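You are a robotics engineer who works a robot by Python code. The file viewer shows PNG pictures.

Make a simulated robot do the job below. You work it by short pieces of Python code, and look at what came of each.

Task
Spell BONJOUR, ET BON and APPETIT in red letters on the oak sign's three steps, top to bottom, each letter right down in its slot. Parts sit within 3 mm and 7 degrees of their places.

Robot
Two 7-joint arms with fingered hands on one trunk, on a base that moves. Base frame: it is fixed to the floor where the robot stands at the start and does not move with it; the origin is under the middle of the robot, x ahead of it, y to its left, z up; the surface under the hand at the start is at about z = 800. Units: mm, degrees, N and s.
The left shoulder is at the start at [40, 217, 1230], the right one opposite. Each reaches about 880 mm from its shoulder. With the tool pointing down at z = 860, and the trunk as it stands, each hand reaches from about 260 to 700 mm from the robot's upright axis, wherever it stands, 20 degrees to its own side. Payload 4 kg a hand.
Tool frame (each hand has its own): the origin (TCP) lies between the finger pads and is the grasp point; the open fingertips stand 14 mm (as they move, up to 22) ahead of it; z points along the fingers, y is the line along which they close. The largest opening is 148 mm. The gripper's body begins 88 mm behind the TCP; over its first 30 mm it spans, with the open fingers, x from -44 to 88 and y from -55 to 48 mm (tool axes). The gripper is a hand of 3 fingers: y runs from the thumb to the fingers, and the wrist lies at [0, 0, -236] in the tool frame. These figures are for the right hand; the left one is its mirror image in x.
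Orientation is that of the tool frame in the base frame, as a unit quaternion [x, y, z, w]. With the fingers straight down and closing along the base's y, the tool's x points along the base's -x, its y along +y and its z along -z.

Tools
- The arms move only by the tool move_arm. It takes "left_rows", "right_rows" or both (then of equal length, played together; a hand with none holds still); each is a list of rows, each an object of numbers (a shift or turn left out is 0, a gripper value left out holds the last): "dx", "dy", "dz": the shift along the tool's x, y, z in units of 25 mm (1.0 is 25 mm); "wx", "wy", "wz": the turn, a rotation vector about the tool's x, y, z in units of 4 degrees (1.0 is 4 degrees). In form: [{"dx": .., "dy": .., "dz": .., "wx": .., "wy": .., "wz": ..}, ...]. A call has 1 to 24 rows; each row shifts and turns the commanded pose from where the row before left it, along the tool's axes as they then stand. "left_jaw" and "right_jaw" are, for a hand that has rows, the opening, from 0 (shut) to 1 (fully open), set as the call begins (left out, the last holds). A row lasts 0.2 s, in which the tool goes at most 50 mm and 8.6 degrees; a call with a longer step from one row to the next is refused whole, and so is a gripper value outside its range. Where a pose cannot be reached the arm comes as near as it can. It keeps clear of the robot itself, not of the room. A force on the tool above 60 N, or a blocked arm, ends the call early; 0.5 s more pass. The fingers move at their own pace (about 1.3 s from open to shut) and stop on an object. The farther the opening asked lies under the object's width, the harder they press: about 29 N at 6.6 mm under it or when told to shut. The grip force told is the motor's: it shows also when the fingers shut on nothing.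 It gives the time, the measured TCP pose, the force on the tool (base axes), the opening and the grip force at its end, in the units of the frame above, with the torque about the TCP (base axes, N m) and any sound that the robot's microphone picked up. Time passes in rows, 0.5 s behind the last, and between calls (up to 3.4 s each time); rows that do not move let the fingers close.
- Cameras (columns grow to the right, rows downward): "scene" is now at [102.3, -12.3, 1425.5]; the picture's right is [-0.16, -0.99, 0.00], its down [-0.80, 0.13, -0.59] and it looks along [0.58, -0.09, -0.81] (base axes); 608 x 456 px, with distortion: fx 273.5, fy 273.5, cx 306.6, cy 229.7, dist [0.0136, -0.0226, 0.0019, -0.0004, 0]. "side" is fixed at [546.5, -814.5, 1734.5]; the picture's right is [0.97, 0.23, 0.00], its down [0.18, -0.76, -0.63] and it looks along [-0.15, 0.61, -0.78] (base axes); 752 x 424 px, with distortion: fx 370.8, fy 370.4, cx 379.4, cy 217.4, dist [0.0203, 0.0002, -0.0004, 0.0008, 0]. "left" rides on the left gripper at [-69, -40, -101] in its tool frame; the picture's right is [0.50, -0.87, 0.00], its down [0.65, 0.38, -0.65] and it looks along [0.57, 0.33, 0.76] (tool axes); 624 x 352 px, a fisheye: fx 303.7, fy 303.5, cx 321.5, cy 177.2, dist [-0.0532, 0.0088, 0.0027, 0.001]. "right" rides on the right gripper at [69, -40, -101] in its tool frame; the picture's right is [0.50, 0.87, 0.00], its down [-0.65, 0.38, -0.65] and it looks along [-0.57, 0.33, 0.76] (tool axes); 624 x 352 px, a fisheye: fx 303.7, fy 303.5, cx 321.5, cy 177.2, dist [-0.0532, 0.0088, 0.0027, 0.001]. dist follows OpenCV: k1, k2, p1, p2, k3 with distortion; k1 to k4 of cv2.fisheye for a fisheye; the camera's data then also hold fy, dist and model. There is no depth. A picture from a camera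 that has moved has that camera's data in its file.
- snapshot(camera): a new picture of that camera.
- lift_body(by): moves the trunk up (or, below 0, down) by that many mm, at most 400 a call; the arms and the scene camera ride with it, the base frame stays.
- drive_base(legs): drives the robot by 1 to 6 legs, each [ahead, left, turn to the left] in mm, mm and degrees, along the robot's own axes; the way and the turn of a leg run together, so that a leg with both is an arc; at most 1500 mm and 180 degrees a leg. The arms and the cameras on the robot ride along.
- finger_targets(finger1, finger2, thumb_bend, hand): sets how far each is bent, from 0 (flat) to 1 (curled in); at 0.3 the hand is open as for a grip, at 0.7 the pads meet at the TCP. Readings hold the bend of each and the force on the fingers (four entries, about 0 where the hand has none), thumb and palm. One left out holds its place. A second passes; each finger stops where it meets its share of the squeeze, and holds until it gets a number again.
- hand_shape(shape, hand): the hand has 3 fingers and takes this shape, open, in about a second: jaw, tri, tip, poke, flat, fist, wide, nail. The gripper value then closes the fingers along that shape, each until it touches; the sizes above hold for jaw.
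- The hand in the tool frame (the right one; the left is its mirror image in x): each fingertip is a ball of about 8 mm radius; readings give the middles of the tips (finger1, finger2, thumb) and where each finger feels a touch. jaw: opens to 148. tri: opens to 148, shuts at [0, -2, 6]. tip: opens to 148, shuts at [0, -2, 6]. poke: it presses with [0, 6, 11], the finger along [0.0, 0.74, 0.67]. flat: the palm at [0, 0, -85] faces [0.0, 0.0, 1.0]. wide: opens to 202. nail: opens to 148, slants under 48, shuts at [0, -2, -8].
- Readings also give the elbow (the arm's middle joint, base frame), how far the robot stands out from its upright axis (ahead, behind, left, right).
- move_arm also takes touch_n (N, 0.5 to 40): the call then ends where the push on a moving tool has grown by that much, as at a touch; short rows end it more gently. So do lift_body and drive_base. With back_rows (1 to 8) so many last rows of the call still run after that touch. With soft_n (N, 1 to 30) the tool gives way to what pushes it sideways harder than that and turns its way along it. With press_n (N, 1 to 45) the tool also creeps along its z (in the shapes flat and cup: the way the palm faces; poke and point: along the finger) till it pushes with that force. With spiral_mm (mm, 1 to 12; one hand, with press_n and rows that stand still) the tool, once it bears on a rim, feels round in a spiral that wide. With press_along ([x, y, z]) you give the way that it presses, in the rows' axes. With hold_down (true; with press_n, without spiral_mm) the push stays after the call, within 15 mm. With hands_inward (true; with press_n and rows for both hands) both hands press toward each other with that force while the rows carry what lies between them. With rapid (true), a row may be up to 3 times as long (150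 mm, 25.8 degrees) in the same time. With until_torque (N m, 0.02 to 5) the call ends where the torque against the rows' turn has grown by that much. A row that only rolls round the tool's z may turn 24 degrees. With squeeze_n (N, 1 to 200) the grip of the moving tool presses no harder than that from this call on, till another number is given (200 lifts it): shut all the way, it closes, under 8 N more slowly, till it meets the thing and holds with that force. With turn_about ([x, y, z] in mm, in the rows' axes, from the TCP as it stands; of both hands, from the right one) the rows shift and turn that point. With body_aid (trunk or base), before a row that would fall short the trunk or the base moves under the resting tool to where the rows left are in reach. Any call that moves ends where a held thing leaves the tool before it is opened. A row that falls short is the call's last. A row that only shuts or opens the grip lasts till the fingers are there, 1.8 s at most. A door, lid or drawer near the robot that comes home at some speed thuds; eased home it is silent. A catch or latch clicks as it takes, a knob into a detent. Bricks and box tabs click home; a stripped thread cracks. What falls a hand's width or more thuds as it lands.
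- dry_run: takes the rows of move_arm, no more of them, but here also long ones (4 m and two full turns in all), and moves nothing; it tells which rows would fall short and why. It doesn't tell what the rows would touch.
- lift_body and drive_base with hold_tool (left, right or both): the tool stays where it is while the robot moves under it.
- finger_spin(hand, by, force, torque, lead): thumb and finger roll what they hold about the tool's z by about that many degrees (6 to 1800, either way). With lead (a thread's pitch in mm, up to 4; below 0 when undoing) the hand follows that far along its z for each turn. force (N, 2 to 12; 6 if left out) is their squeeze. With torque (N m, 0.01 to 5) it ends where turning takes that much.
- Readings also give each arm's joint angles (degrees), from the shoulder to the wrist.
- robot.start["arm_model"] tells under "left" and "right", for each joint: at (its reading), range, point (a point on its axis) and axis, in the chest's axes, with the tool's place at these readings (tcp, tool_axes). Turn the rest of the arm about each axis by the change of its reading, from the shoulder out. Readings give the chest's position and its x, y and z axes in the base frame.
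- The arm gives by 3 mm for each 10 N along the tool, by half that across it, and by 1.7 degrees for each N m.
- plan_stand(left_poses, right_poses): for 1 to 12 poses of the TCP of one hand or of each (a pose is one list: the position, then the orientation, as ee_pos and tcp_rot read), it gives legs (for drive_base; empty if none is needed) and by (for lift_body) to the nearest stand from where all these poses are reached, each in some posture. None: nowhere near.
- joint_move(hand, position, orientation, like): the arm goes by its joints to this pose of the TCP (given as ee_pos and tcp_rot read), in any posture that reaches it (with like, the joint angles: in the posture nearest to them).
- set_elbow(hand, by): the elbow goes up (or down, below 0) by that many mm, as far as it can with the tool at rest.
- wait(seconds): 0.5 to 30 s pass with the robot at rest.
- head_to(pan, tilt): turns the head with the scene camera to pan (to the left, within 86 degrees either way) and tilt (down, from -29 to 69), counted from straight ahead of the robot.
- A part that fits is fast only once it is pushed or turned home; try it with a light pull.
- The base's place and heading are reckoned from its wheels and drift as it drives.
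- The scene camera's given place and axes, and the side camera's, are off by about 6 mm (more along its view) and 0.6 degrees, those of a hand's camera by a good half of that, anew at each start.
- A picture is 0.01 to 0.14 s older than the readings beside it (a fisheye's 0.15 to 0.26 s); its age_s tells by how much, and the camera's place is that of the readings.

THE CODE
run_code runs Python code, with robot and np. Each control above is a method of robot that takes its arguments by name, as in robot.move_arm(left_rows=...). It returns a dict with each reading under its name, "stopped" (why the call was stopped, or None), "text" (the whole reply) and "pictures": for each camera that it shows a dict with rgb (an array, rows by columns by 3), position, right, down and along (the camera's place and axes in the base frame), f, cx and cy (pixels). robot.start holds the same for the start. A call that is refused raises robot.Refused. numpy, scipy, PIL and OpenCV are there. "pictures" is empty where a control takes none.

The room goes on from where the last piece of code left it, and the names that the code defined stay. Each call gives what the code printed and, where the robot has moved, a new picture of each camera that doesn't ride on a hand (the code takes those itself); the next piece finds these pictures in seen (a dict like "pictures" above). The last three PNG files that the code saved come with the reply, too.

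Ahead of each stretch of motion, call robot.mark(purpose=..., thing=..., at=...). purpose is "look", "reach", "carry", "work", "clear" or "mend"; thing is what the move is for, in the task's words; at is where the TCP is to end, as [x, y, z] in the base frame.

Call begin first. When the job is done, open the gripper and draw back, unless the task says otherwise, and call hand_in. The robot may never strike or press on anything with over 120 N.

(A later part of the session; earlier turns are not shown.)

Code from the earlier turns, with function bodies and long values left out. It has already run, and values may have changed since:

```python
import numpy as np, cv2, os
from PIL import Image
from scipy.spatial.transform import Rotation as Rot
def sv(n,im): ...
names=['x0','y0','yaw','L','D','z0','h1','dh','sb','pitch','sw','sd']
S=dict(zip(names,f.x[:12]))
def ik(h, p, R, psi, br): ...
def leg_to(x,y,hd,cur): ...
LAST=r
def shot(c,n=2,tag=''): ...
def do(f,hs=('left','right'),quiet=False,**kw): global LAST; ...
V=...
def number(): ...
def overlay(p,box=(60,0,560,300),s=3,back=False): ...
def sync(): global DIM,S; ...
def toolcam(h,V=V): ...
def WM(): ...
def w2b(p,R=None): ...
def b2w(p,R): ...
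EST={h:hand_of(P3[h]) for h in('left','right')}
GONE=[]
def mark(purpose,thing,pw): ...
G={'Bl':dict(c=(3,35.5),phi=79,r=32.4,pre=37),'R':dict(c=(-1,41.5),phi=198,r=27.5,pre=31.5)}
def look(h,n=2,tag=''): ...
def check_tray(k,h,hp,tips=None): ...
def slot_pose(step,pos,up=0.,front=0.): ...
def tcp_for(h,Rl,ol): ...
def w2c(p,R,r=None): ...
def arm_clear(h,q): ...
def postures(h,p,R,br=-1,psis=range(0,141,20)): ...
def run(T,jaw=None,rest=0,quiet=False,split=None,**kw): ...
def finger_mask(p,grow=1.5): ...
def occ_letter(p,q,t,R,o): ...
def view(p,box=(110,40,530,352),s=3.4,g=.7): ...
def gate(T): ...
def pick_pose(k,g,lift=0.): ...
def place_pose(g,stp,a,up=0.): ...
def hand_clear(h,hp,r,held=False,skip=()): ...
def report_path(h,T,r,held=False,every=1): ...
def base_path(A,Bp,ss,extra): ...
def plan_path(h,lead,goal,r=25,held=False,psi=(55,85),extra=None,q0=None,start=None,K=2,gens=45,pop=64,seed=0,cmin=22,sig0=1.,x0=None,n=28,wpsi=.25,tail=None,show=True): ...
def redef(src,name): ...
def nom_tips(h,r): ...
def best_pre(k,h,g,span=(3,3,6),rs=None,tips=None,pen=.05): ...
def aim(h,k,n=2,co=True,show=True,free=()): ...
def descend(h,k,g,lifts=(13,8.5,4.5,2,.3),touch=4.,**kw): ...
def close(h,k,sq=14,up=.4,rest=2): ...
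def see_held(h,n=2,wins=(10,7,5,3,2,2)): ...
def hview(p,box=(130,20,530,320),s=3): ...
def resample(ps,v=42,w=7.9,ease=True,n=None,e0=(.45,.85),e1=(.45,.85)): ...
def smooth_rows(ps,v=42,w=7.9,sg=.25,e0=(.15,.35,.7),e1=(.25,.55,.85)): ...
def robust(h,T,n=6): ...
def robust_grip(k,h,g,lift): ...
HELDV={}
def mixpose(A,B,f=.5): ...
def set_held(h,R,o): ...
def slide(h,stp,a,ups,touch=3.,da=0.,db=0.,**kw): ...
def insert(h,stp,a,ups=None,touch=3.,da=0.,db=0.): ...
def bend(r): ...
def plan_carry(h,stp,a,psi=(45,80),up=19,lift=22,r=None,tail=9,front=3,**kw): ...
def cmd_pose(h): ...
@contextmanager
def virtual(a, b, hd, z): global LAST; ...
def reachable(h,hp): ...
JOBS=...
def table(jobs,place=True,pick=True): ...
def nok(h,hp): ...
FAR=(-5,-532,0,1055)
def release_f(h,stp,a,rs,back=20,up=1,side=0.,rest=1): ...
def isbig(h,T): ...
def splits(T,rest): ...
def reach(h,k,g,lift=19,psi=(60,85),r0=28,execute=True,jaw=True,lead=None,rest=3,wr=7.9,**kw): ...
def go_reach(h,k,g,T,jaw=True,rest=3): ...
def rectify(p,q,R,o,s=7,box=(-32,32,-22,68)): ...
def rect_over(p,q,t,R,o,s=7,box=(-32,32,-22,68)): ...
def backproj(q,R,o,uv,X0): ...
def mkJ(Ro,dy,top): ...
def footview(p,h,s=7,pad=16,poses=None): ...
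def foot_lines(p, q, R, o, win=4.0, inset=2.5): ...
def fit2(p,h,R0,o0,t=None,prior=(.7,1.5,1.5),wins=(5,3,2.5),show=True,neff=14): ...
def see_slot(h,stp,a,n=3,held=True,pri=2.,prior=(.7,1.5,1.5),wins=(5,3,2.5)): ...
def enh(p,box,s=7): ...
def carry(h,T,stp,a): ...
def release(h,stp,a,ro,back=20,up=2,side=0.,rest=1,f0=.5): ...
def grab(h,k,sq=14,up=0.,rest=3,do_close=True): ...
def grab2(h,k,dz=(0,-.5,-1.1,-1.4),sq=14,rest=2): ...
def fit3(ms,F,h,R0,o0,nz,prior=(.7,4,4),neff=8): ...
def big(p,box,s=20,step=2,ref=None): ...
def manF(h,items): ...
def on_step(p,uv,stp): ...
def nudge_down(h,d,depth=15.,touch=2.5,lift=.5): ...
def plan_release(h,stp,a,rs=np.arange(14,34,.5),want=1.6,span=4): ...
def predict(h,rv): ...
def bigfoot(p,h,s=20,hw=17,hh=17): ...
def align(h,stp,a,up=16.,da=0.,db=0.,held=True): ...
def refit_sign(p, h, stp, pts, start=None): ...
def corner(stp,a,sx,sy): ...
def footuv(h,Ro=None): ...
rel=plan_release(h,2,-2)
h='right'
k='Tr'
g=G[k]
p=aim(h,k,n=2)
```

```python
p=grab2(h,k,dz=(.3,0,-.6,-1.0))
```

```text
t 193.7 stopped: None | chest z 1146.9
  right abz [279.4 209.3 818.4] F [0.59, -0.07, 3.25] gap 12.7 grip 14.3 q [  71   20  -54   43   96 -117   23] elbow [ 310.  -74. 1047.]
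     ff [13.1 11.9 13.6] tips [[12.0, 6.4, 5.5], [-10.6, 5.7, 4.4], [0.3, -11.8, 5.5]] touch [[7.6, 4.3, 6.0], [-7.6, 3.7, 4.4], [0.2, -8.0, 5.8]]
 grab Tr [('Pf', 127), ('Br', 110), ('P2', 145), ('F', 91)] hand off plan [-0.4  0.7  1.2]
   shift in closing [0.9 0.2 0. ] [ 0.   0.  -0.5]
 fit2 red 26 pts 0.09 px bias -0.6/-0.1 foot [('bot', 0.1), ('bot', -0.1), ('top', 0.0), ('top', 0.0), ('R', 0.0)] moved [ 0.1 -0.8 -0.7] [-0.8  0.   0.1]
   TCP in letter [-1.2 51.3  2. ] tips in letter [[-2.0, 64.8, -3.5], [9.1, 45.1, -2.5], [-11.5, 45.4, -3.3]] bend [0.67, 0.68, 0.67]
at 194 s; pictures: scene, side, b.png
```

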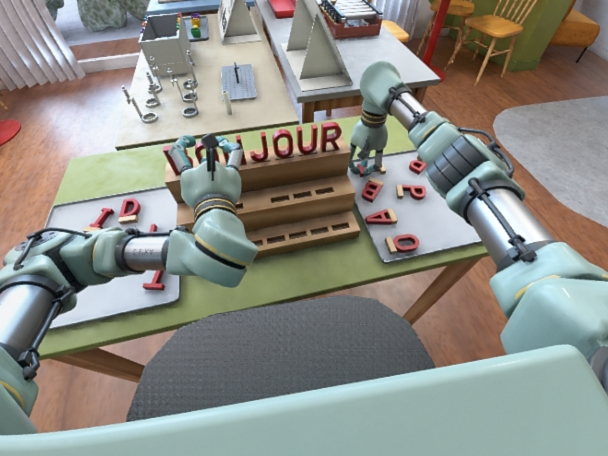

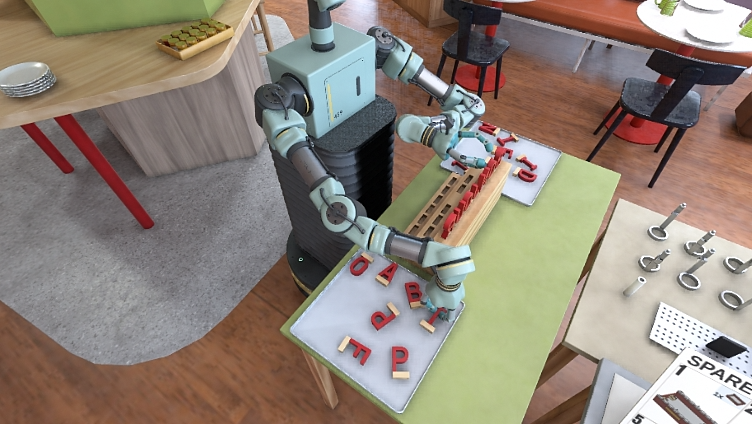

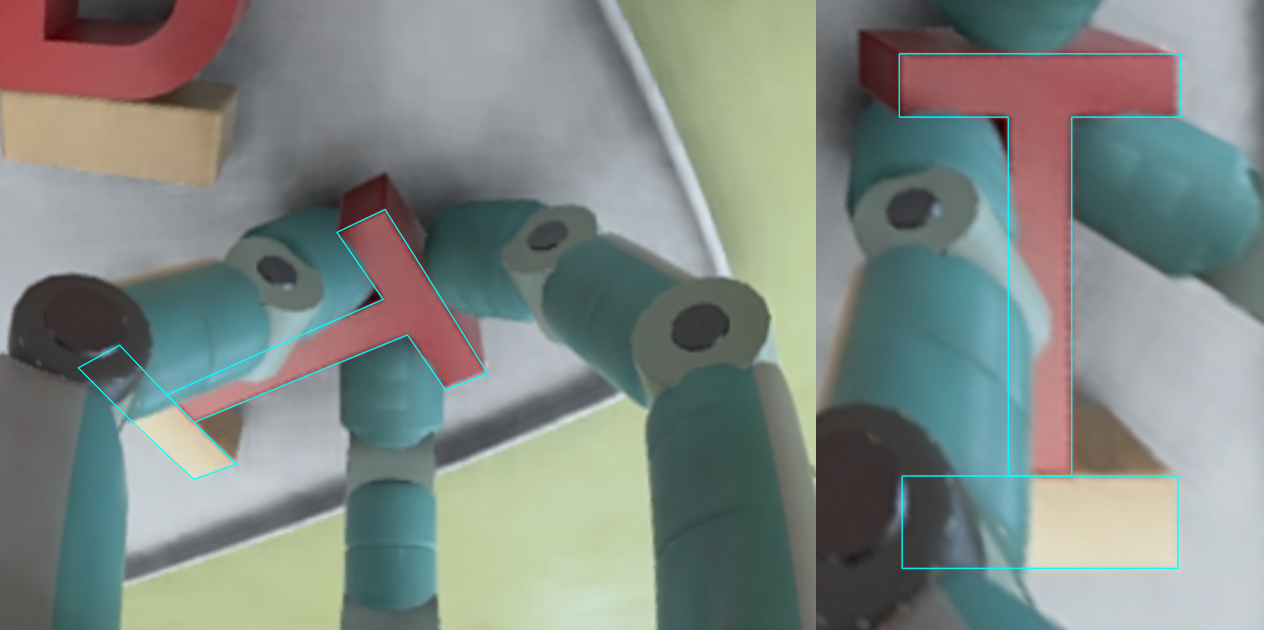

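```python
import time
t0=time.time()
J2=[j for j in JOBS if j[1] in('A','Nl','T2','E2','E1')]
for st in [(-5,-532,0,1055),(-15,-532,0,1055),(-25,-532,0,1055),(-15,-540,0,1055),(-15,-540,0,1040),(-5,-545,0,1055),(-15,-532,0,1075)]:
    print(st)
    with virtual(*st): table(J2)
with virtual(*FAR): postures('right',*place_pose(dict(c=(12,30),phi=70),0,-3),psis=range(60,131,10))
print(time.time()-t0)
```

```text
(-5, -532, 0, 1055)
  l E2 85 (1, -2.5) | pick psi 15-120 q4 43 q7 -124..-144 | place psi 15-120 q4 124 q7 -138..-20 | back psi 15-120 
  l Nl 60 (1, 2.5) | pick psi 45-120 q4 66 q7 29..-7 | place psi 65-120 q4 87 q7 -91..-45 | back psi 70-120 
  r A 70 (0, -3) | pick psi 50-120 q4 77 q7 -146..171 | place -- | back --
  l E1 85 (0, 0) | pick psi 15-120 q4 31 q7 -136..-147 | place psi 30-120 q4 117 q7 -102..13 | back psi 35-95 q
  l T2 90 (0, 3) | pick psi 15-120 q4 46 q7 105..83 | place psi 80-105 q4 92 q7 -34..-8 | back psi 80-105 
(-15, -532, 0, 1055)
  l E2 85 (1, -2.5) | pick psi 15-120 q4 45 q7 -122..-142 | place psi 15-120 q4 123 q7 -137..-19 | back psi 15-120 
  l Nl 60 (1, 2.5) | pick psi 45-120 q4 68 q7 33..-5 | place psi 65-120 q4 85 q7 -91..-46 | back psi 70-115 
  r A 70 (0, -3) | pick psi 50-120 q4 76 q7 -148..170 | place -- | back --
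  l E1 85 (0, 0) | pick psi 15-120 q4 34 q7 -133..-145 | place psi 35-120 q4 115 q7 -96..13 | back psi 35-95 q
  l T2 90 (0, 3) | pick psi 15-120 q4 48 q7 110..85 | place psi 80-100 q4 90 q7 -34..-13 | back psi 80-100 
(-25, -532, 0, 1055)
  l E2 85 (1, -2.5) | pick psi 15-120 q4 46 q7 -119..-141 | place psi 15-120 q4 122 q7 -136..-18 | back psi 15-120 
  l Nl 60 (1, 2.5) | pick psi 50-120 q4 70 q7 32..-3 | place psi 70-110 q4 83 q7 -86..-53 | back psi 70-110 
  r A 70 (0, -3) | pick psi 50-120 q4 76 q7 -150..168 | place -- | back --
  l E1 85 (0, 0) | pick psi 15-120 q4 37 q7 -129..-144 | place psi 35-120 q4 114 q7 -96..13 | back psi 35-95 q
  l T2 90 (0, 3) | pick psi 25-120 q4 50 q7 114..87 | place psi 80-95 q4 87 q7 -35..-19 | back psi 80-95 q
(-15, -540, 0, 1055)
  l E2 85 (1, -2.5) | pick psi 15-120 q4 39 q7 -128..-144 | place psi 15-120 q4 121 q7 -137..-20 | back psi 15-120 
  l Nl 60 (1, 2.5) | pick psi 45-120 q4 66 q7 29..-5 | place psi 65-120 q4 83 q7 -92..-48 | back psi 70-115 
  r A 70 (0, -3) | pick psi 50-120 q4 74 q7 -152..168 | place -- | back --
  l E1 85 (0, 0) | pick psi 15-120 q4 26 q7 -139..-148 | place psi 30-120 q4 114 q7 -102..8 | back psi 35-100 
  l T2 90 (0, 3) | pick psi 15-120 q4 44 q7 104..84 | place psi 80-105 q4 88 q7 -36..-12 | back psi 80-100 
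(-15, -540, 0, 1040)
  l E2 85 (1, -2.5) | pick psi 15-120 q4 39 q7 -126..-144 | place psi 15-120 q4 122 q7 -138..-21 | back psi 15-120 
  l Nl 60 (1, 2.5) | pick psi 45-120 q4 66 q7 33..-5 | place psi 65-120 q4 84 q7 -93..-49 | back psi 65-120 
  r A 70 (0, -3) | pick psi 55-120 q4 74 q7 -153..169 | place -- | back --
  l E1 85 (0, 0) | pick psi 15-120 q4 26 q7 -138..-147 | place psi 35-120 q4 116 q7 -98..8 | back psi 35-100 
  l T2 90 (0, 3) | pick psi 15-120 q4 44 q7 107..84 | place psi 75-105 q4 90 q7 -42..-12 | back psi 75-100 
(-5, -545, 0, 1055)
  l E2 85 (1, -2.5) | pick psi 15-120 q4 34 q7 -134..-147 | place psi 15-120 q4 121 q7 -138..-22 | back psi 15-120 
  l Nl 60 (1, 2.5) | pick psi 40-120 q4 62 q7 27..-8 | place psi 65-120 q4 85 q7 -92..-48 | back psi 65-120 
  r A 70 (0, -3) | pick psi 50-120 q4 72 q7 -152..169 | place -- | back --
  l E1 85 (0, 0) | pick -- | place psi 30-120 q4 115 q7 -103..6 | back psi 35-110 
  l T2 90 (0, 3) | pick psi 15-120 q4 38 q7 96..81 | place psi 80-110 q4 90 q7 -37..-8 | back psi 80-105 
(-15, -532, 0, 1075)
  l E2 85 (1, -2.5) | pick psi 15-120 q4 44 q7 -126..-143 | place psi 15-120 q4 121 q7 -136..-18 | back psi 15-120 
  l Nl 60 (1, 2.5) | pick psi 45-120 q4 68 q7 28..-5 | place psi 70-115 q4 83 q7 -85..-48 | back psi 70-115 
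  r A 70 (0, -3) | pick psi 50-120 q4 76 q7 -153..169 | place -- | back --
  l E1 85 (0, 0) | pick psi 15-120 q4 34 q7 -136..-146 | place psi 35-120 q4 113 q7 -94..13 | back psi 40-95 q
  l T2 90 (0, 3) | pick psi 15-120 q4 48 q7 105..84 | place psi 85-100 q4 87 q7 -28..-13 | back psi 85-100 
Traceback (most recent call last):
  File "code177", line 7, in <module>
    with virtual(*FAR): postures('right',*place_pose(dict(c=(12,30),phi=70),0,-3),psis=range(60,131,10))
                                          ~~~~~~~~~~^^^^^^^^^^^^^^^^^^^^^^^^^^^^^
  File "code70", line 3, in place_pose
    Rl,ol=slot_pose(stp,a,up); return grip_pose(Rl,ol,g)
                                      ~~~~~~~~~^^^^^^^^^
  File "code24", line 16, in grip_pose
    R=toolR(Rl[:,0],Rl[:,1],g['phi']); n=-DIM['TH']+8.7+lift+tipz(g['r'])
                                                                  ~^^^^^
KeyError: 'r'
at 194 s; pictures: none, as the robot has not moved
```

```python
for st in [FAR,(25,-532,0,1055),(-5,-532,10,1055),(-5,-532,-8,1055)]:
    print(st)
    with virtual(*st): postures('right',*place_pose(dict(c=(12,30),phi=70,r=20),0,-3),psis=range(60,131,10))
print('left hand for A')
with virtual(*FAR): table([('left','A',(12,30),70,0,-3),('left','A',(-12,30),110,0,-3)])
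table([('left','A',(12,30),70,0,-3),('left','A',(-12,30),110,0,-3)])
```

```text
(-5, -532, 0, 1055)
  psi 60 [  53.   -7.  -89.   95.    4. -122.  -36.] margin 16.0 clear (-23, 6)
  psi 70 [  59.   -7.  -95.   95.   15. -129.  -25.] margin 16.0 clear (-10, 6)
  psi 80 [  65.   -8. -102.   95.   27. -136.  -13.] margin 15.0 clear (4, 6)
  psi 90 [  72.  -10. -109.   95.   39. -141.   -1.] margin 13.0 clear (19, 6)
  psi 100 [  78.  -12. -116.   95.   50. -144.   10.] margin 11.0 clear (33, 6)
  psi 110 [  83.  -15. -122.   95.   60. -144.   19.] margin 8.0 clear (42, 6)
  psi 120 [  89.  -19. -128.   95.   67. -142.   26.] margin 4.0 clear (39, 6)
  psi 130 [  94.  -23. -134.   95.   72. -138.   31.] margin -0.0 clear (32, 6)
(25, -532, 0, 1055)
  psi 60 [  53.  -12.  -89.   88.    4. -120.  -36.] margin 11.0 clear (-30, 6)
  psi 70 [  59.  -12.  -96.   88.   15. -127.  -25.] margin 11.0 clear (-15, 6)
  psi 80 [  66.  -13. -102.   88.   27. -133.  -14.] margin 10.0 clear (0, 6)
  psi 90 [  72.  -15. -109.   88.   39. -137.   -3.] margin 8.0 clear (15, 6)
  psi 100 [  77.  -17. -115.   88.   49. -140.    7.] margin 6.0 clear (30, 6)
  psi 110 [  83.  -20. -122.   88.   58. -140.   15.] margin 3.0 clear (35, 6)
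  psi 120 [  88.  -23. -128.   88.   65. -137.   21.] margin -0.0 clear (31, 6)
  psi 130 [  93.  -27. -133.   88.   71. -133.   26.] margin -4.0 clear (25, 6)
(-5, -532, 10, 1055)
  psi 60 [  52.    2.  -85.  102.    9. -132.  -32.] margin 25.0 clear (-1, 1)
  psi 70 [  58.    2.  -93.  102.   23. -142.  -18.] margin 22.0 clear (9, 5)
  psi 80 [  65.    1. -100.  102.   38. -151.   -2.] margin 13.0 clear (21, 6)
  psi 90 [  72.   -1. -108.  102.   55. -160.   14.] margin 4.0 clear (32, 6)
  psi 100 [  78.   -3. -115.  102.   70. -166.   30.] margin -2.0 clear (44, 6)
  psi 110 [  84.   -6. -122.  102.   81. -167.   41.] margin -3.0 clear (55, 6)
  psi 120 [  89.  -10. -129.  102.   85. -161.   45.] margin 3.0 clear (55, 6)
  psi 130 [  95.  -15. -135.  102.   87. -153.   47.] margin 8.0 clear (49, 6)
(-5, -532, -8, 1055)
  psi 60 [  53.  -14.  -91.   89.    1. -114.  -39.] margin 9.0 clear (-33, 6)
  psi 70 [  59.  -14.  -98.   89.   11. -120.  -29.] margin 9.0 clear (-21, 6)
  psi 80 [  65.  -15. -104.   89.   21. -125.  -19.] margin 8.0 clear (-6, 6)
  psi 90 [  71.  -17. -110.   89.   32. -130.   -9.] margin 6.0 clear (10, 6)
  psi 100 [  77.  -20. -116.   89.   42. -132.    1.] margin 3.0 clear (27, 6)
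  psi 110 [  83.  -23. -122.   89.   50. -133.    9.] margin 0.0 clear (30, 6)
  psi 120 [  88.  -26. -128.   89.   58. -131.   16.] margin -3.0 clear (26, 6)
  psi 130 [  94.  -30. -133.   89.   64. -128.   22.] margin -7.0 clear (20, 6)
left hand for A
  l A 70 (0, -3) | pick -- | place -- | back --
  l A 110 (0, -3) | pick -- | place -- | back --
  l A 70 (0, -3) | pick -- | place -- | back --
  l A 110 (0, -3) | pick -- | place -- | back --
at 194 s; pictures: none, as the robot has not moved
```

```python
def chestW():
    return b2w(np.array(LAST['chest position']),np.array(LAST['chest axes']).T)
def stand_map(st):
    pn,Rn=chestW()
    with virtual(*st): pf,Rf=chestW()
    Rm=Rf@Rn.T
    return (lambda hp:(Rm@(hp[0]-pn)+pf,Rm@hp[1])),(lambda hp:(Rm.T@(hp[0]-pf)+pn,Rm.T@hp[1]))
print(chestW()[0].round(1),chestW()[1].round(3))
fw_,bk_=stand_map(FAR)
h='right'; EST[h]=s0=cmd_pose(h); rr_=np.linalg.norm(np.array(LAST[h+'_fingertips'])[:,:2],axis=1)
keepE=dict(EST)
with virtual(*FAR):
    LAST['left_joint angles']=list(ik('left',*w2c(*pick_pose('E2',dict(c=(-3,39),phi=85,r=29),30)),60,-1))
    EST[h]=fw_(s0); lead=[fw_((s0[0]+[0,0,25],s0[1])),fw_((s0[0]+[0,-12,135],s0[1]))]
    goal=tcp_for(h,*slot_pose(1,-1.5,19)); pre=tcp_for(h,*slot_pose(1,-1.5,28,3))
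    for ex in (None,):
        pl=plan_path(h,lead,pre,r=rr_,held=True,psi=(95,110),K=3,tail=[goal],gens=70,extra=ex,wr=9)
        T=smooth_rows(pl['ps'],sg=.15,w=7.9); Q=report_path(h,T,rr_,held=True,every=2)
EST.update(keepE)
```

```text
[ -37.8 -417.1 1146.9] [[ 0.09 -1.    0.  ]
 [ 1.    0.09  0.  ]
 [-0.01  0.    1.  ]]
cost 31.4 {'rows': 13.4, 'len': 5.8, 'joints': 2.7, 'psi': 9.4, 'bend': 0.1} psi 57 extra 0 q [  60    1  -72  106   10 -115  164] x [120 -38 113 -10   6  16  20   8  -6  -2   2  -2   3 -10   1   1   1  -1]
0 [255 121 735] z [-0.  0. -1.] [  71   20  -54   44   96 -118   24] psi 57 arm (86, -32) hand (-19.2, 'Br') err 0
2 [255 119 778] z [-0.  0. -1.] [  74   21  -54   48  103 -126   31] psi 57 arm (95, 2) hand (-12.8, 'Br') err 0
4 [256 109 860] z [-0.    0.01 -1.  ] [  81   24  -56   53  118 -138   44] psi 59 arm (115, 11) hand (9.4, 'sign') err 1
6 [251  78 900] z [-0.12  0.16 -0.98] [  80   35  -55   77  123 -132   62] psi 61 arm (135, 38) hand (25.6, 'sign') err 1
8 [214  64 935] z [-0.21  0.33 -0.92] [  79   39  -52   92  117 -122   77] psi 60 arm (141, 45) hand (22.7, 'sign') err 1
10 [147  64 956] z [-0.26  0.51 -0.82] [  76   36  -51  105  104 -114   94] psi 59 arm (132, 56) hand (19.5, 'sign') err 1
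12 [ 87  64 972] z [-0.28  0.68 -0.68] [  74   30  -52  114   87 -111  112] psi 59 arm (116, 73) hand (25.5, 'sign') err 1
14 [ 38  63 984] z [-0.25  0.82 -0.52] [  71   23  -55  119   70 -114  130] psi 59 arm (94, 87) hand (26.6, 'sign') err 1
16 [ -3  64 988] z [-0.19  0.92 -0.34] [  67   15  -59  120   51 -119  143] psi 57 arm (65, 64) hand (24.1, 'sign') err 1
18 [-44  67 984] z [-0.09  0.98 -0.15] [  62    7  -66  115   28 -118  154] psi 56 arm (36, 39) hand (19.9, 'sign') err 1
20 [-75  69 975] z [-0.02  1.   -0.02] [  60    2  -72  107   12 -115  163] psi 57 arm (17, 31) hand (13.9, 'sign') err 1
21 [-78  72 966] z [-0.01  1.   -0.  ] [  60    1  -73  105   10 -114  165] psi 58 arm (15, 30) hand (5.4, 'sign') err 1
at 194 s; pictures: scene, side
```

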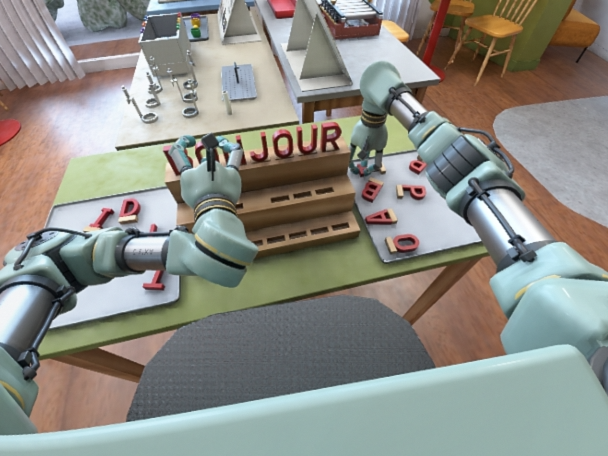

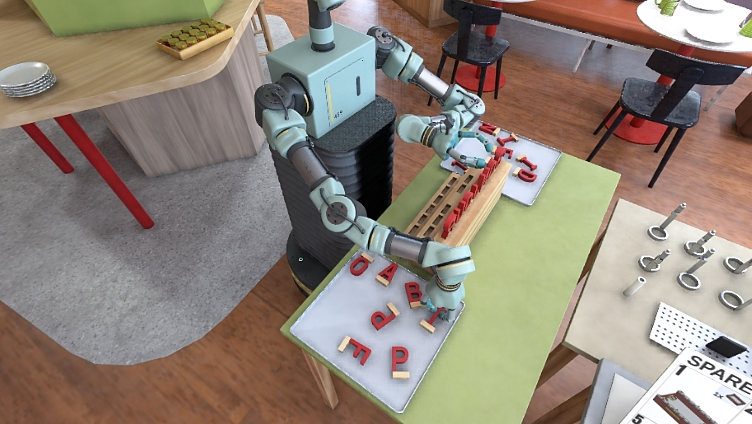

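```python
with virtual(*FAR):
    postures(h,*goal,psis=range(45,125,10))
    LAST['left_joint angles']=list(ik('left',*w2c(*pick_pose('E2',dict(c=(-3,39),phi=85,r=29),30)),60,-1))
    EST[h]=fw_(s0)
    for ex in (-1,1):
        print('extra',ex,base_path(lead[-1],pre,np.linspace(0,1,5),ex)[1])
        if abs(base_path(lead[-1],pre,np.linspace(0,1,5),ex)[1])>330: continue
        pl=plan_path(h,lead,pre,r=rr_,held=True,psi=(90,110),K=3,tail=[goal],gens=80,extra=ex,wr=10)
        T=smooth_rows(pl['ps'],sg=.15,w=7.9); Q=report_path(h,T,rr_,held=True,every=3)
EST.update(keepE)
```

```text
psi 45 [  51.   -2.  -64.  105.   -1. -105.  151.] margin 21.0 clear (-8, 27)
  psi 55 [  58.    1.  -71.  105.    7. -112.  162.] margin 10.0 clear (9, 26)
  psi 65 [  64.    3.  -79.  105.   15. -118.  173.] margin -1.0 clear (26, 44)
  psi 75 [  71.    3.  -86.  105.   24. -123. -176.] margin -4.0 clear (43, 61)
  psi 85 [  78.    3.  -94.  105.   33. -127. -165.] margin 7.0 clear (59, 61)
  psi 95 [  85.    3. -101.  105.   41. -129. -155.] margin 17.0 clear (75, 61)
  psi 105 [  92.    1. -109.  105.   48. -129. -145.] margin 24.0 clear (80, 61)
  psi 115 [  98.   -2. -116.  105.   54. -128. -137.] margin 21.0 clear (74, 61)
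extra -1 -270.00939479831806
cost 36.6 {'rows': 26.8, 'len': 6.4, 'joints': 3.2, 'bend': 0.2} psi 110 extra -1 q [  96    0 -112  106   53 -130 -141] x [ 62 -91  54  15 -13 -14 -25  -3   4   0  -8   4  -7   4   3   0  -1   2]
0 [255 121 735] z [-0.  0. -1.] [  71   20  -54   44   96 -118   24] psi 57 arm (86, -32) hand (-19.2, 'Br') err 0
3 [256 114 819] z [-0.  0. -1.] [  78   23  -55   51  110 -133   38] psi 58 arm (105, 10) hand (-11.2, 'Br') err 0
6 [260 108 871] z [ 0.09  0.12 -0.99] [  80   27  -56   65  113 -140   37] psi 60 arm (117, 9) hand (14.5, 'sign') err 1
9 [263 105 889] z [ 0.2   0.28 -0.94] [  77   29  -55   80  107 -143   25] psi 60 arm (118, 12) hand (22.8, 'sign') err 1
12 [263 100 912] z [ 0.29  0.43 -0.85] [  75   31  -54   92  102 -146   11] psi 60 arm (119, 23) hand (23.4, 'sign') err 1
15 [260  91 935] z [ 0.33  0.58 -0.74] [  73   33  -53  103   96 -150   -4] psi 60 arm (119, 40) hand (27.3, 'sign') err 1
18 [254  80 957] z [ 0.34  0.71 -0.62] [  71   34  -53  113   89 -151  -23] psi 60 arm (119, 62) hand (25.1, '@R') err 1
21 [240  70 975] z [ 0.33  0.81 -0.49] [  70   35  -55  121   80 -149  -44] psi 63 arm (119, 79) hand (25.0, 'sign') err 1
24 [212  66 987] z [ 0.3   0.88 -0.37] [  72   35  -62  125   71 -146  -64] psi 68 arm (120, 89) hand (22.4, '@R') err 1
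27 [169  66 994] z [ 0.26  0.93 -0.28] [  76   32  -72  126   65 -143  -81] psi 74 arm (118, 93) hand (29.4, 'sign') err 1
30 [114  69 995] z [ 0.2   0.96 -0.19] [  82   26  -83  124   60 -141  -97] psi 82 arm (114, 94) hand (29.5, 'sign') err 1
33 [ 50  71 991] z [ 0.13  0.98 -0.12] [  87   19  -94  119   56 -138 -113] psi 91 arm (109, 88) hand (29.6, 'sign') err 1
36 [-18  71 983] z [ 0.05  1.   -0.06] [  93    9 -104  113   54 -134 -127] psi 102 arm (97, 78) hand (18.7, 'sign') err 1
39 [-74  69 974] z [-0.01  1.   -0.  ] [  96    0 -112  106   53 -130 -140] psi 110 arm (78, 69) hand (13.6, 'sign') err 1
40 [-78  72 966] z [-0.01  1.   -0.  ] [  96   -1 -113  105   52 -129 -140] psi 111 arm (77, 62) hand (5.4, 'sign') err 1
extra 1 449.99060520168194
at 194 s; pictures: none, as the robot has not moved
```

```python
with virtual(*FAR):
    LAST['left_joint angles']=list(ik('left',*w2c(*pick_pose('E2',dict(c=(-3,39),phi=85,r=29),30)),60,-1))
    EST[h]=fw_(s0); pl=plan_path(h,lead,pre,r=rr_,held=True,psi=(55,70),K=3,tail=[goal],gens=70,extra=0,wr=9)
    Tfull=smooth_rows(pl['ps'],sg=.15,w=7.9)
    for i in (4,5,6,7): print(i,Tfull[i][0].round(),Tfull[i][1][:,2].round(2),hand_clear(h,Tfull[i],rr_,True))
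EST.update(keepE)
midF=(np.array([262.,92,895]),mixpose(Tfull[5][::-1],Tfull[6][::-1],.3)[0]); midN=bk_(midF); print(midN[0].round(),midN[1][:,2].round(2))
T=smooth_rows([s0,(s0[0]+[0,0,25],s0[1]),(s0[0]+[2,-6,90],s0[1]),midN],sg=.3); Q=report_path(h,T,rr_,held=True,every=1)
lp=cmd_pose('left')
for f in np.linspace(0,1,5):
    st=(np.array([-37.8,-417.1,-5,1147])*(1-f)+np.array([-5,-532,0,1147])*f); a_,_=stand_map(st)
    with virtual(*st): print(f,hand_clear(h,a_(midN),rr_,True),arm_clear(h,Q[-1]),hand_clear('left',a_(lp),28),arm_clear('left',np.array(LAST['left_joint angles'])))
with virtual(*FAR): print('low',fw_(lp)[0].round(),hand_clear(h,fw_(midN),rr_,True),arm_clear(h,Q[-1]),hand_clear('left',fw_(lp),28),arm_clear('left',np.array(LAST['left_joint angles'])))
cur=np.array(LAST['robot x, y, heading']); tb=w2b(np.array([FAR[0],FAR[1]-7,0.])); hd=S[names[2]]; print(cur,tb,hd,names[:3]); LEG=leg_to(tb[0],tb[1],hd,cur); print(LEG)
```

```text
cost 22.0 {'rows': 13.4, 'len': 5.8, 'joints': 2.7, 'bend': 0.1} psi 55 extra 0 q [  58    0  -70  106    8 -114  162] x [119 -39 110 -10   6  16  20  10  -2  -3   2  -1   4  -9  -3   2   2  -2]
4 [256. 109. 860.] [-0.    0.01 -1.  ] (9.4, 'sign')
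5 [256.  93. 880.] [-0.07  0.08 -0.99] (22.1, 'sign')
6 [251.  78. 899.] [-0.13  0.16 -0.98] (24.8, 'sign')
7 [235.  66. 920.] [-0.18  0.24 -0.95] (26.5, 'sign')
[282. 181. 984.] [-0.08  0.11 -0.99]
0 [278 210 823] z [-0. -0. -1.] [  71   20  -54   44   96 -118   24] psi 57 arm (86, 37) hand (4.4, 'table') err 0
1 [278 209 835] z [-0. -0. -1.] [  72   20  -54   45   98 -120   26] psi 57 arm (88, 37) hand (15.0, 'sign') err 0
2 [279 208 860] z [-0. -0. -1.] [  74   21  -54   47  101 -124   30] psi 57 arm (94, 37) hand (14.9, '@R') err 0
3 [280 205 895] z [-0. -0. -1.] [  76   22  -54   50  107 -130   35] psi 57 arm (102, 37) hand (14.9, '@R') err 0
4 [281 197 929] z [-0.02  0.03 -1.  ] [  78   26  -55   56  114 -134   43] psi 58 arm (112, 39) hand (27.9, '@R') err 0
5 [282 189 957] z [-0.05  0.07 -1.  ] [  80   29  -55   63  119 -135   49] psi 60 arm (122, 48) hand (46.3, '@R') err 1
6 [282 183 976] z [-0.07  0.09 -0.99] [  81   31  -56   66  122 -135   53] psi 60 arm (129, 57) hand (54.9, '@R') err 1
7 [282 181 984] z [-0.08  0.11 -0.99] [  82   32  -56   68  123 -135   55] psi 60 arm (131, 63) hand (57.1, '@R') err 1
0.0 (58.7, '@R') (131, 64) (10.8, '@Nr') (18, 56)
0.25 (45.5, '@R') (131, 61) (36.7, '@Nr') (18, 86)
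0.5 (38.5, '@R') (131, 57) (65.8, '@Nr') (18, 101)
0.75 (36.7, '@R') (131, 54) (95.0, 'sign') (18, 111)
1.0 (45.7, '@R') (131, 56) (113.7, 'sign') (18, 127)
low [-110.  -10.  936.] (31.4, 'sign') (131, 34) (58.1, 'sign') (18, 48)
[132.2 168.3 -27. ] [ 13.37 182.41   0.  ] -22.232945450056057 ['x0', 'y0', 'yaw']
[-113.93561796674396, -36.681843885088334, 4.767054549943943]
at 194 s; pictures: scene, side
```

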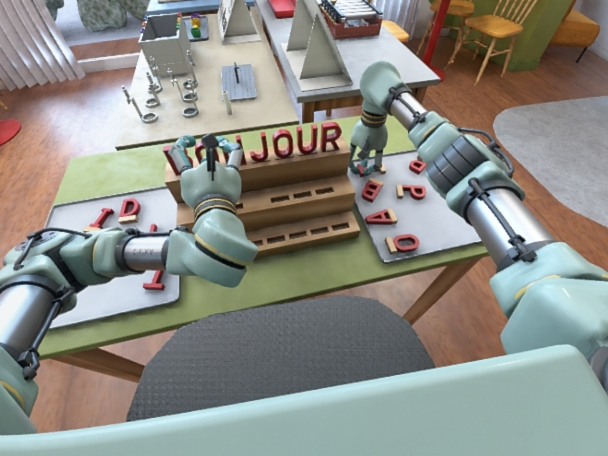

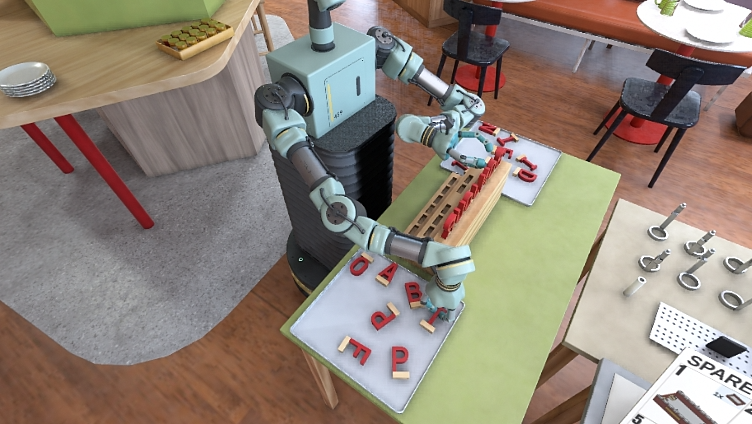

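```python
sp=robot.snapshot(camera='side')['pictures']['side']
def floorpt(u,v,z):
    x=(u-sp['cx'])/sp['f']; y=(v-sp['cy'])/sp['f']; d=np.array(sp['right'])*x+np.array(sp['down'])*y+np.array(sp['along']); o=np.array(sp['position']); return (o+d*(z-o[2])/d[2]).round()
for u,v,z in[(148,176,0),(275,150,0),(150,228,0),(228,85,900),(287,22,900),(228,85,750),(0,122,900)]: 
    P_=floorpt(u,v,z); print(u,v,z,P_,'dist to target axis',np.linalg.norm(P_[:2]-tb[:2]).round())
sv('a.png',np.array(Image.fromarray(sp['rgb'][:330,:450]).resize((1125,825),Image.LANCZOS)))
```

```text
148 176 0 [-1352.   537.     0.] dist to target axis 1411.0
275 150 0 [-640.  974.    0.] dist to target axis 1026.0
150 228 0 [-1075.   158.     0.] dist to target axis 1089.0
228 85 900 [-373.  373.  900.] dist to target axis 431.0
287 22 900 [-361.  968.  900.] dist to target axis 870.0
228 85 750 [-538.  587.  750.] dist to target axis 684.0
0 122 900 [-1065.   -45.   900.] dist to target axis 1102.0
at 194 s; pictures: a.png
```

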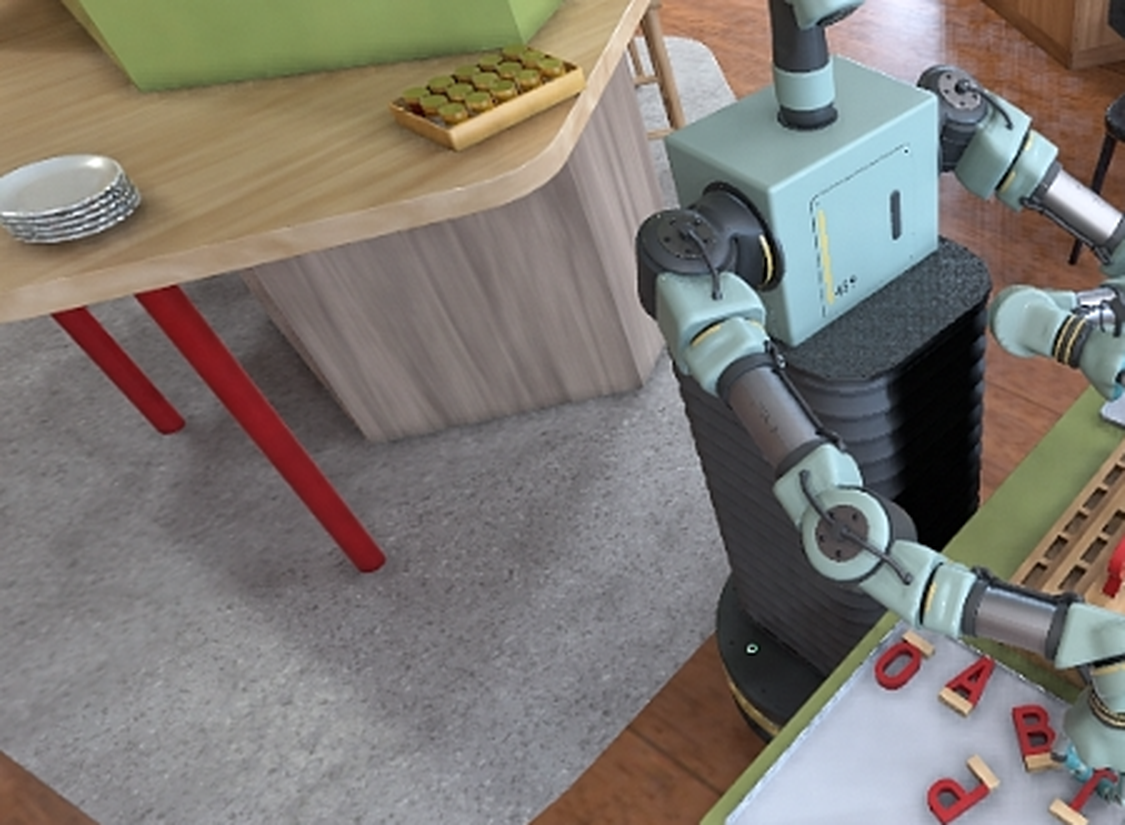

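```python
h='right'; gate({h:T}); mark('carry','letter T',tcp_for(h,*slot_pose(1,-1.5,0))[0])
r=run({h:T})
assert not r['stopped'] and r['right_finger_gap']>10
r=do(robot.drive_base,legs=[LEG]); print(r['robot x, y, heading'])
if not r['stopped']:
    r=do(robot.lift_body,by=float(FAR[3]-r['chest position'][2]))
print(r['robot x, y, heading'],chestW()[0].round(1))
```

```text
ad pan, tilt: [-9.0, 53.9]", 't': 196.5, 'left_ee_pos': [650.4, 20.7, 1026.4], 'left_tcp_rot': [0.013, 0.724, -0.205, 0.658], 'left_wrist_force': [0.3, -0.5, -0.3], 'left_torque': [-0.02, 0.03, 0.02], 'left_finger_gap': 39.4, 'left_gripper_force': 0.0, 'left_shape': 'jaw', 'left_bend': [0.6, 0.59, 0.59], 'left_finger forces': [0.1, 0.0, 0.0, 0.0, 0.1, 0.1], 'left_fingertips': [[-23.8, 14.4, 5.3], [24.7, 14.2, 6.3], [0.9, -27.7, 6.1]], 'left_joint angles': [60.8, 23.6, -83.7, 135.5, 40.8, -157.6, -110.1], 'left_elbow': [594.2, 310.9, 979.3], 'right_ee_pos': [568.4, -356.3, 982.5], 'right_tcp_rot': [0.715, 0.696, 0.057, 0.032], 'right_wrist_force': [-1.1, -0.5, 0.0], 'right_torque': [0.0, -0.02, 0.0], 'right_finger_gap': 13.0, 'right_gripper_force': 13.4, 'right_shape': 'jaw', 'right_bend': [0.67, 0.68, 0.67], 'right_finger forces': [12.9, 13.0, 0.0, 0.0, 13.6, 0.0], 'right_fingertips': [[12.0, 6.4, 5.5], [-10.6, 5.7, 4.4], [0.3, -11.8, 5.5]], 'right_joint angles': [81.3, 32.5, -56.2, 68.8, 123.1, -135.0, 55.3], 'right_elbow': [275.0, -347.2, 1115.7], 'trunk travel left (down, up)': [-319.0, 187.0], 'robot x, y, heading': [132.1, 168.3, -27.0], 'stands out': [675.0, 276.0, 402.0, 472.0], 'chest position': [138.6, 166.2, 1146.9], 'chest axes': [[0.8892, -0.4575, -0.0048], [0.4575, 0.8892, 0.0006], [0.004, -0.0028, 1.0]], 'head pan, tilt': [-9.0, 53.9]}
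t 198.6 stopped: None | chest z 1147.4
  left abz [-110.8   -7.2 1025.2] F [0.2, -0.4, -0.4] gap 39.4 grip 0.1 q [  61   24  -84  136   41 -158 -110] elbow [-342. -191.  983.]
     ff [0.  0.  0.1] tips [[-23.8, 14.4, 5.3], [24.7, 14.2, 6.3], [0.9, -27.7, 6.1]] touch None
  right abz [263.1  92.4 982.2] F [0.2, 0.8, -0.4] gap 13.0 grip 14.2 q [  81   32  -56   69  123 -135   55] elbow [ 387. -175. 1116.]
     ff [13.  12.8 13.5] tips [[12.0, 6.4, 5.5], [-10.6, 5.7, 4.4], [-0.7, -10.9, 4.6]] touch [[7.7, 4.5, 4.7], [-7.3, 4.8, 4.4], [0.2, -6.8, 4.9]]
  extra {'stopped': None, 'text': 't: 198.6\nleft_ee_pos: [545.7, 79.1, 1025.2]\nleft_tcp_rot: [-0.018, 0.725, -0.175, 0.666]\nleft_wrist_force: [0.2, -0.4, -0.4]\nleft_torque: [-0.02, 0.02, 0.0]\nleft_finger_gap: 39.4\nleft_gripper_force: 0.1\nleft_shape: jaw\nleft_bend: [0.6, 0.59, 0.59]\nleft_finger forces: [0.0, 0.0, 0.0, 0.0, 0.1, 0.1]\nleft_fingertips: [[-23.8, 14.4, 5.3], [24.7, 14.2, 6.3], [0.9, -27.7, 6.1]]\nleft_joint angles: [60.8, 23.7, -83.8, 135.5, 40.7, -157.5, -110.1]\nleft_elbow: [462.9, 363.2, 983.1]\nright_ee_pos: [496.4, -304.7, 982.2]\nright_tcp_rot: [0.686, 0.725, 0.058, 0.029]\nright_wrist_force: [0.2, 0.8, -0.4]\nright_torque: [-0.01, -0.02, -0.01]\nright_finger_gap: 13.0\nright_gripper_force: 14.2\nright_shape: jaw\nright_bend: [0.67, 0.68, 0.67]\nright_finger forces: [13.0, 12.8, 0.0, 0.0, 13.5, 0.0]\nright_fingertips: [[12.0, 6.4, 5.5], [-10.6, 5.7, 4.4], [-0.7, -10.9, 4.6]]\nright_touch: [[7.7, 4.5, 4.7], [-7.3, 4.8, 4.4], [0.2, -6.8, 4.9]]\nright_joint angles: [81.3, 32.4, -56.1, 68.7, 123.0, -134.9, 55.2]\nright_elbow: [201.4, -318.4, 1115.7]\ntrunk travel left (down, up): [-319.0, 187.0]\nrobot x, y, heading: [15.5, 181.3, -22.3]\nstands out: [676.0, 276.0, 402.0, 472.0]\nchest position: [23.4,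 178.6, 1147.4]\nchest axes: [[0.9245, -0.3811, -0.0055], [0.3811, 0.9245, 0.0005], [0.0049, -0.0025, 1.0]]\nhead pan, tilt: [-9.0, 53.9]', 't': 198.6, 'left_ee_pos': [545.7, 79.1, 1025.2], 'left_tcp_rot': [-0.018, 0.725, -0.175, 0.666], 'left_wrist_force': [0.2, -0.4, -0.4], 'left_torque': [-0.02, 0.02, 0.0], 'left_finger_gap': 39.4, 'left_gripper_force': 0.1, 'left_shape': 'jaw', 'left_bend': [0.6, 0.59, 0.59], 'left_finger forces': [0.0, 0.0, 0.0, 0.0, 0.1, 0.1], 'left_fingertips': [[-23.8, 14.4, 5.3], [24.7, 14.2, 6.3], [0.9, -27.7, 6.1]], 'left_joint angles': [60.8, 23.7, -83.8, 135.5, 40.7, -157.5, -110.1], 'left_elbow': [462.9, 363.2, 983.1], 'right_ee_pos': [496.4, -304.7, 982.2], 'right_tcp_rot': [0.686, 0.725, 0.058, 0.029], 'right_wrist_force': [0.2, 0.8, -0.4], 'right_torque': [-0.01, -0.02, -0.01], 'right_finger_gap': 13.0, 'right_gripper_force': 14.2, 'right_shape': 'jaw', 'right_bend': [0.67, 0.68, 0.67], 'right_finger forces': [13.0, 12.8, 0.0, 0.0, 13.5, 0.0], 'right_fingertips': [[12.0, 6.4, 5.5], [-10.6, 5.7, 4.4], [-0.7, -10.9, 4.6]], 'right_joint angles': [81.3, 32.4, -56.1, 68.7, 123.0, -134.9, 55.2], 'right_elbow': [201.4, -318.4, 1115.7], 'trunk travel left (down, up)': [-319.0, 187.0], 'robot x, y, heading': [15.5, 181.3, -22.3], 'stands out': [676.0, 276.0, 402.0, 472.0], 'chest position': [23.4, 178.6, 1147.4], 'chest axes': [[0.9245, -0.3811, -0.0055], [0.3811, 0.9245, 0.0005], [0.0049, -0.0025, 1.0]], 'head pan, tilt': [-9.0, 53.9]}
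[15.5, 181.3, -22.3]
t 200.4 stopped: None | chest z 1057.4
  left abz [-108.9   -7.1  935.9] F [0.1, -0.5, -0.2] gap 39.4 grip 0.1 q [  61   24  -84  135   40 -157 -110] elbow [-343. -189.  891.]
     ff [0. 0. 0.] tips [[-23.8, 14.4, 5.3], [24.7, 14.2, 6.3], [0.9, -27.7, 6.1]] touch None
  right abz [262.5  91.2 892.4] F [0.7, 0.5, -0.8] gap 12.2 grip 14.6 q [  81   32  -56   69  123 -135   55] elbow [ 386. -177. 1025.]
     ff [12.9 12.  13.1] tips [[12.0, 6.4, 5.5], [-10.6, 5.7, 4.4], [-0.2, -11.6, 5.1]] touch [[8.1, 4.9, 5.1], [-7.3, 3.9, 4.6], [0.5, -7.2, 4.8]]
  extra {'stopped': None, 'text': 't: 200.4\nleft_ee_pos: [545.0, 77.3, 935.9]\nleft_tcp_rot: [-0.018, 0.724, -0.176, 0.666]\nleft_wrist_force: [0.1, -0.5, -0.2]\nleft_torque: [0.01, 0.01, 0.01]\nleft_finger_gap: 39.4\nleft_gripper_force: 0.1\nleft_shape: jaw\nleft_bend: [0.6, 0.59, 0.59]\nleft_finger forces: [0.0, 0.0, 0.1, 0.0, 0.0, 0.0]\nleft_fingertips: [[-23.8, 14.4, 5.3], [24.7, 14.2, 6.3], [0.9, -27.7, 6.1]]\nleft_joint angles: [60.8, 23.7, -83.9, 135.4, 40.3, -157.1, -110.4]\nleft_elbow: [465.6, 362.7, 891.0]\nright_ee_pos: [495.5, -303.6, 892.4]\nright_tcp_rot: [0.686, 0.725, 0.059, 0.03]\nright_wrist_force: [0.7, 0.5, -0.8]\nright_torque: [-0.01, -0.01, -0.02]\nright_finger_gap: 12.2\nright_gripper_force: 14.6\nright_shape: jaw\nright_bend: [0.67, 0.68, 0.67]\nright_finger forces: [12.9, 12.0, 0.1, 0.0, 13.1, 0.1]\nright_fingertips: [[12.0, 6.4, 5.5], [-10.6, 5.7, 4.4], [-0.2, -11.6, 5.1]]\nright_touch: [[8.1, 4.9, 5.1], [-7.3, 3.9, 4.6], [0.5, -7.2, 4.8]]\nright_joint angles: [81.2, 32.4, -56.0, 68.6, 122.7, -134.8, 55.0]\nright_elbow: [200.7, -316.8, 1025.4]\ntrunk travel left (down, up): [-226.0, 279.0]\nrobot x, y, heading: [15.5, 181.3, -22.3]\nstands out: [675.0, 276.0, 402.0, 472.0]\nchest position: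 [22.9, 180.2, 1057.4]\nchest axes: [[0.9245, -0.3812, -0.0046], [0.3812, 0.9245, 0.0006], [0.004, -0.0023, 1.0]]\nhead pan, tilt: [-9.0, 53.9]', 't': 200.4, 'left_ee_pos': [545.0, 77.3, 935.9], 'left_tcp_rot': [-0.018, 0.724, -0.176, 0.666], 'left_wrist_force': [0.1, -0.5, -0.2], 'left_torque': [0.01, 0.01, 0.01], 'left_finger_gap': 39.4, 'left_gripper_force': 0.1, 'left_shape': 'jaw', 'left_bend': [0.6, 0.59, 0.59], 'left_finger forces': [0.0, 0.0, 0.1, 0.0, 0.0, 0.0], 'left_fingertips': [[-23.8, 14.4, 5.3], [24.7, 14.2, 6.3], [0.9, -27.7, 6.1]], 'left_joint angles': [60.8, 23.7, -83.9, 135.4, 40.3, -157.1, -110.4], 'left_elbow': [465.6, 362.7, 891.0], 'right_ee_pos': [495.5, -303.6, 892.4], 'right_tcp_rot': [0.686, 0.725, 0.059, 0.03], 'right_wrist_force': [0.7, 0.5, -0.8], 'right_torque': [-0.01, -0.01, -0.02], 'right_finger_gap': 12.2, 'right_gripper_force': 14.6, 'right_shape': 'jaw', 'right_bend': [0.67, 0.68, 0.67], 'right_finger forces': [12.9, 12.0, 0.1, 0.0, 13.1, 0.1], 'right_fingertips': [[12.0, 6.4, 5.5], [-10.6, 5.7, 4.4], [-0.2, -11.6, 5.1]], 'right_joint angles': [81.2, 32.4, -56.0, 68.6, 122.7, -134.8, 55.0], 'right_elbow': [200.7, -316.8, 1025.4], 'trunk travel left (down, up)': [-226.0, 279.0], 'robot x, y, heading': [15.5, 181.3, -22.3], 'stands out': [675.0, 276.0, 402.0, 472.0], 'chest position': [22.9, 180.2, 1057.4], 'chest axes': [[0.9245, -0.3812, -0.0046], [0.3812, 0.9245, 0.0006], [0.004, -0.0023, 1.0]], 'head pan, tilt': [-9.0, 53.9]}
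[15.5, 181.3, -22.3] [  -6.6 -529.3 1057.4]
at 200 s; pictures: scene, side
```

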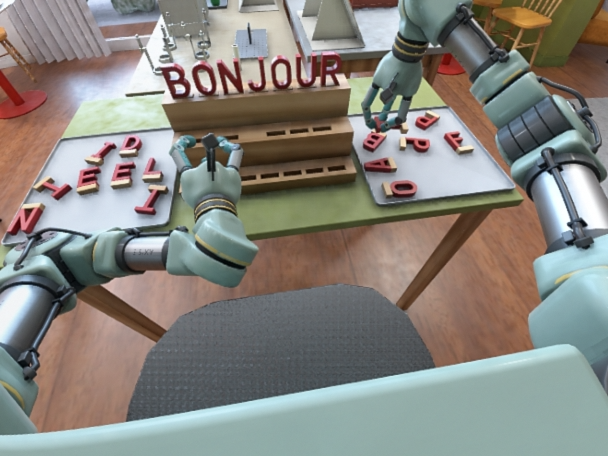

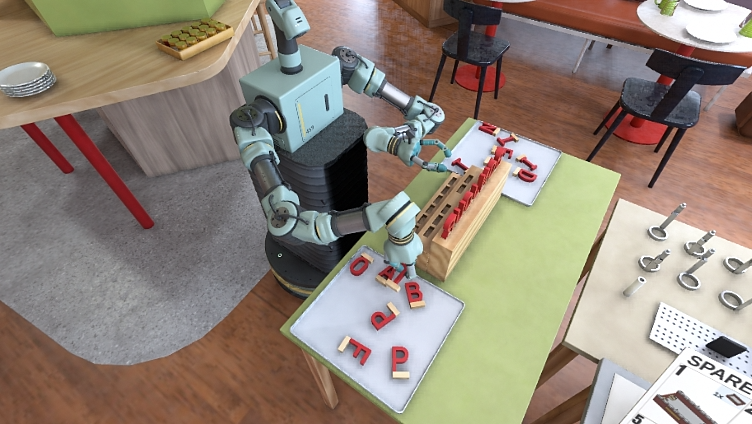

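```python
st=robot.start
import types,dis
def gl(co):
    s={i.argval for i in dis.get_instructions(co) if i.opname=='LOAD_GLOBAL'}
    for c_ in co.co_consts:
        if isinstance(c_,types.CodeType): s|=gl(c_)
    return s
mine=set('hs keep q c m m_ rel k g h t0 J2 st fw_ bk_ s0 rr_ keepE lead goal pre ex pl T Q Tfull midF midN lp f a_ cur tb hd LEG sp P_ u v z x y n r p rgb d i k_ R_ o_ time'.split())
for nm,fn in list(globals().items()):
    if isinstance(fn,types.FunctionType) and fn.__globals__ is globals():
        b_=gl(fn.__code__)&mine
        if b_: print(nm,b_)
USED=set().union(*[gl(fn.__code__) for fn in list(globals().values()) if isinstance(fn,types.FunctionType) and fn.__globals__ is globals()])
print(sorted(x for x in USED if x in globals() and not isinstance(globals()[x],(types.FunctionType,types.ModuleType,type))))
STAND=2; V['stand2']=V['stand1'].copy(); sync()
pL=look('left',3,'stand2'); pR=look('right',3,'stand2'); pS=shot('scene',3,'stand2'); pS['gone']=list(GONE); number()
for x in(pL,pR): x['occ']=finger_mask(x)
occ_letter(pR,toolcam('right'),'T',*HELDV['right'])
sv('a.png',overlay(pL,(60,0,600,352),2.2)); sv('b.png',overlay(pR,(60,0,600,352),2.2)); sv('c.png',overlay(pS,(0,40,540,260),2.6))
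```

```text
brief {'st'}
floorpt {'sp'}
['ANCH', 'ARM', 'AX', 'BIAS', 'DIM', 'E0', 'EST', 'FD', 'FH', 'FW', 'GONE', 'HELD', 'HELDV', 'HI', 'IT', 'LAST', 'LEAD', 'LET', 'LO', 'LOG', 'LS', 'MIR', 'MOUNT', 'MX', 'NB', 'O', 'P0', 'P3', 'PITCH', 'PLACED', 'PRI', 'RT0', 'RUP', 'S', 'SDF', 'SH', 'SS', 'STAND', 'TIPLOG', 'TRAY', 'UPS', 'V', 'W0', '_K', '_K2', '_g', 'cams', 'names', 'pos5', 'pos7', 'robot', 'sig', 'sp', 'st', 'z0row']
at 200 s; pictures: a.png, b.png, c.png
```

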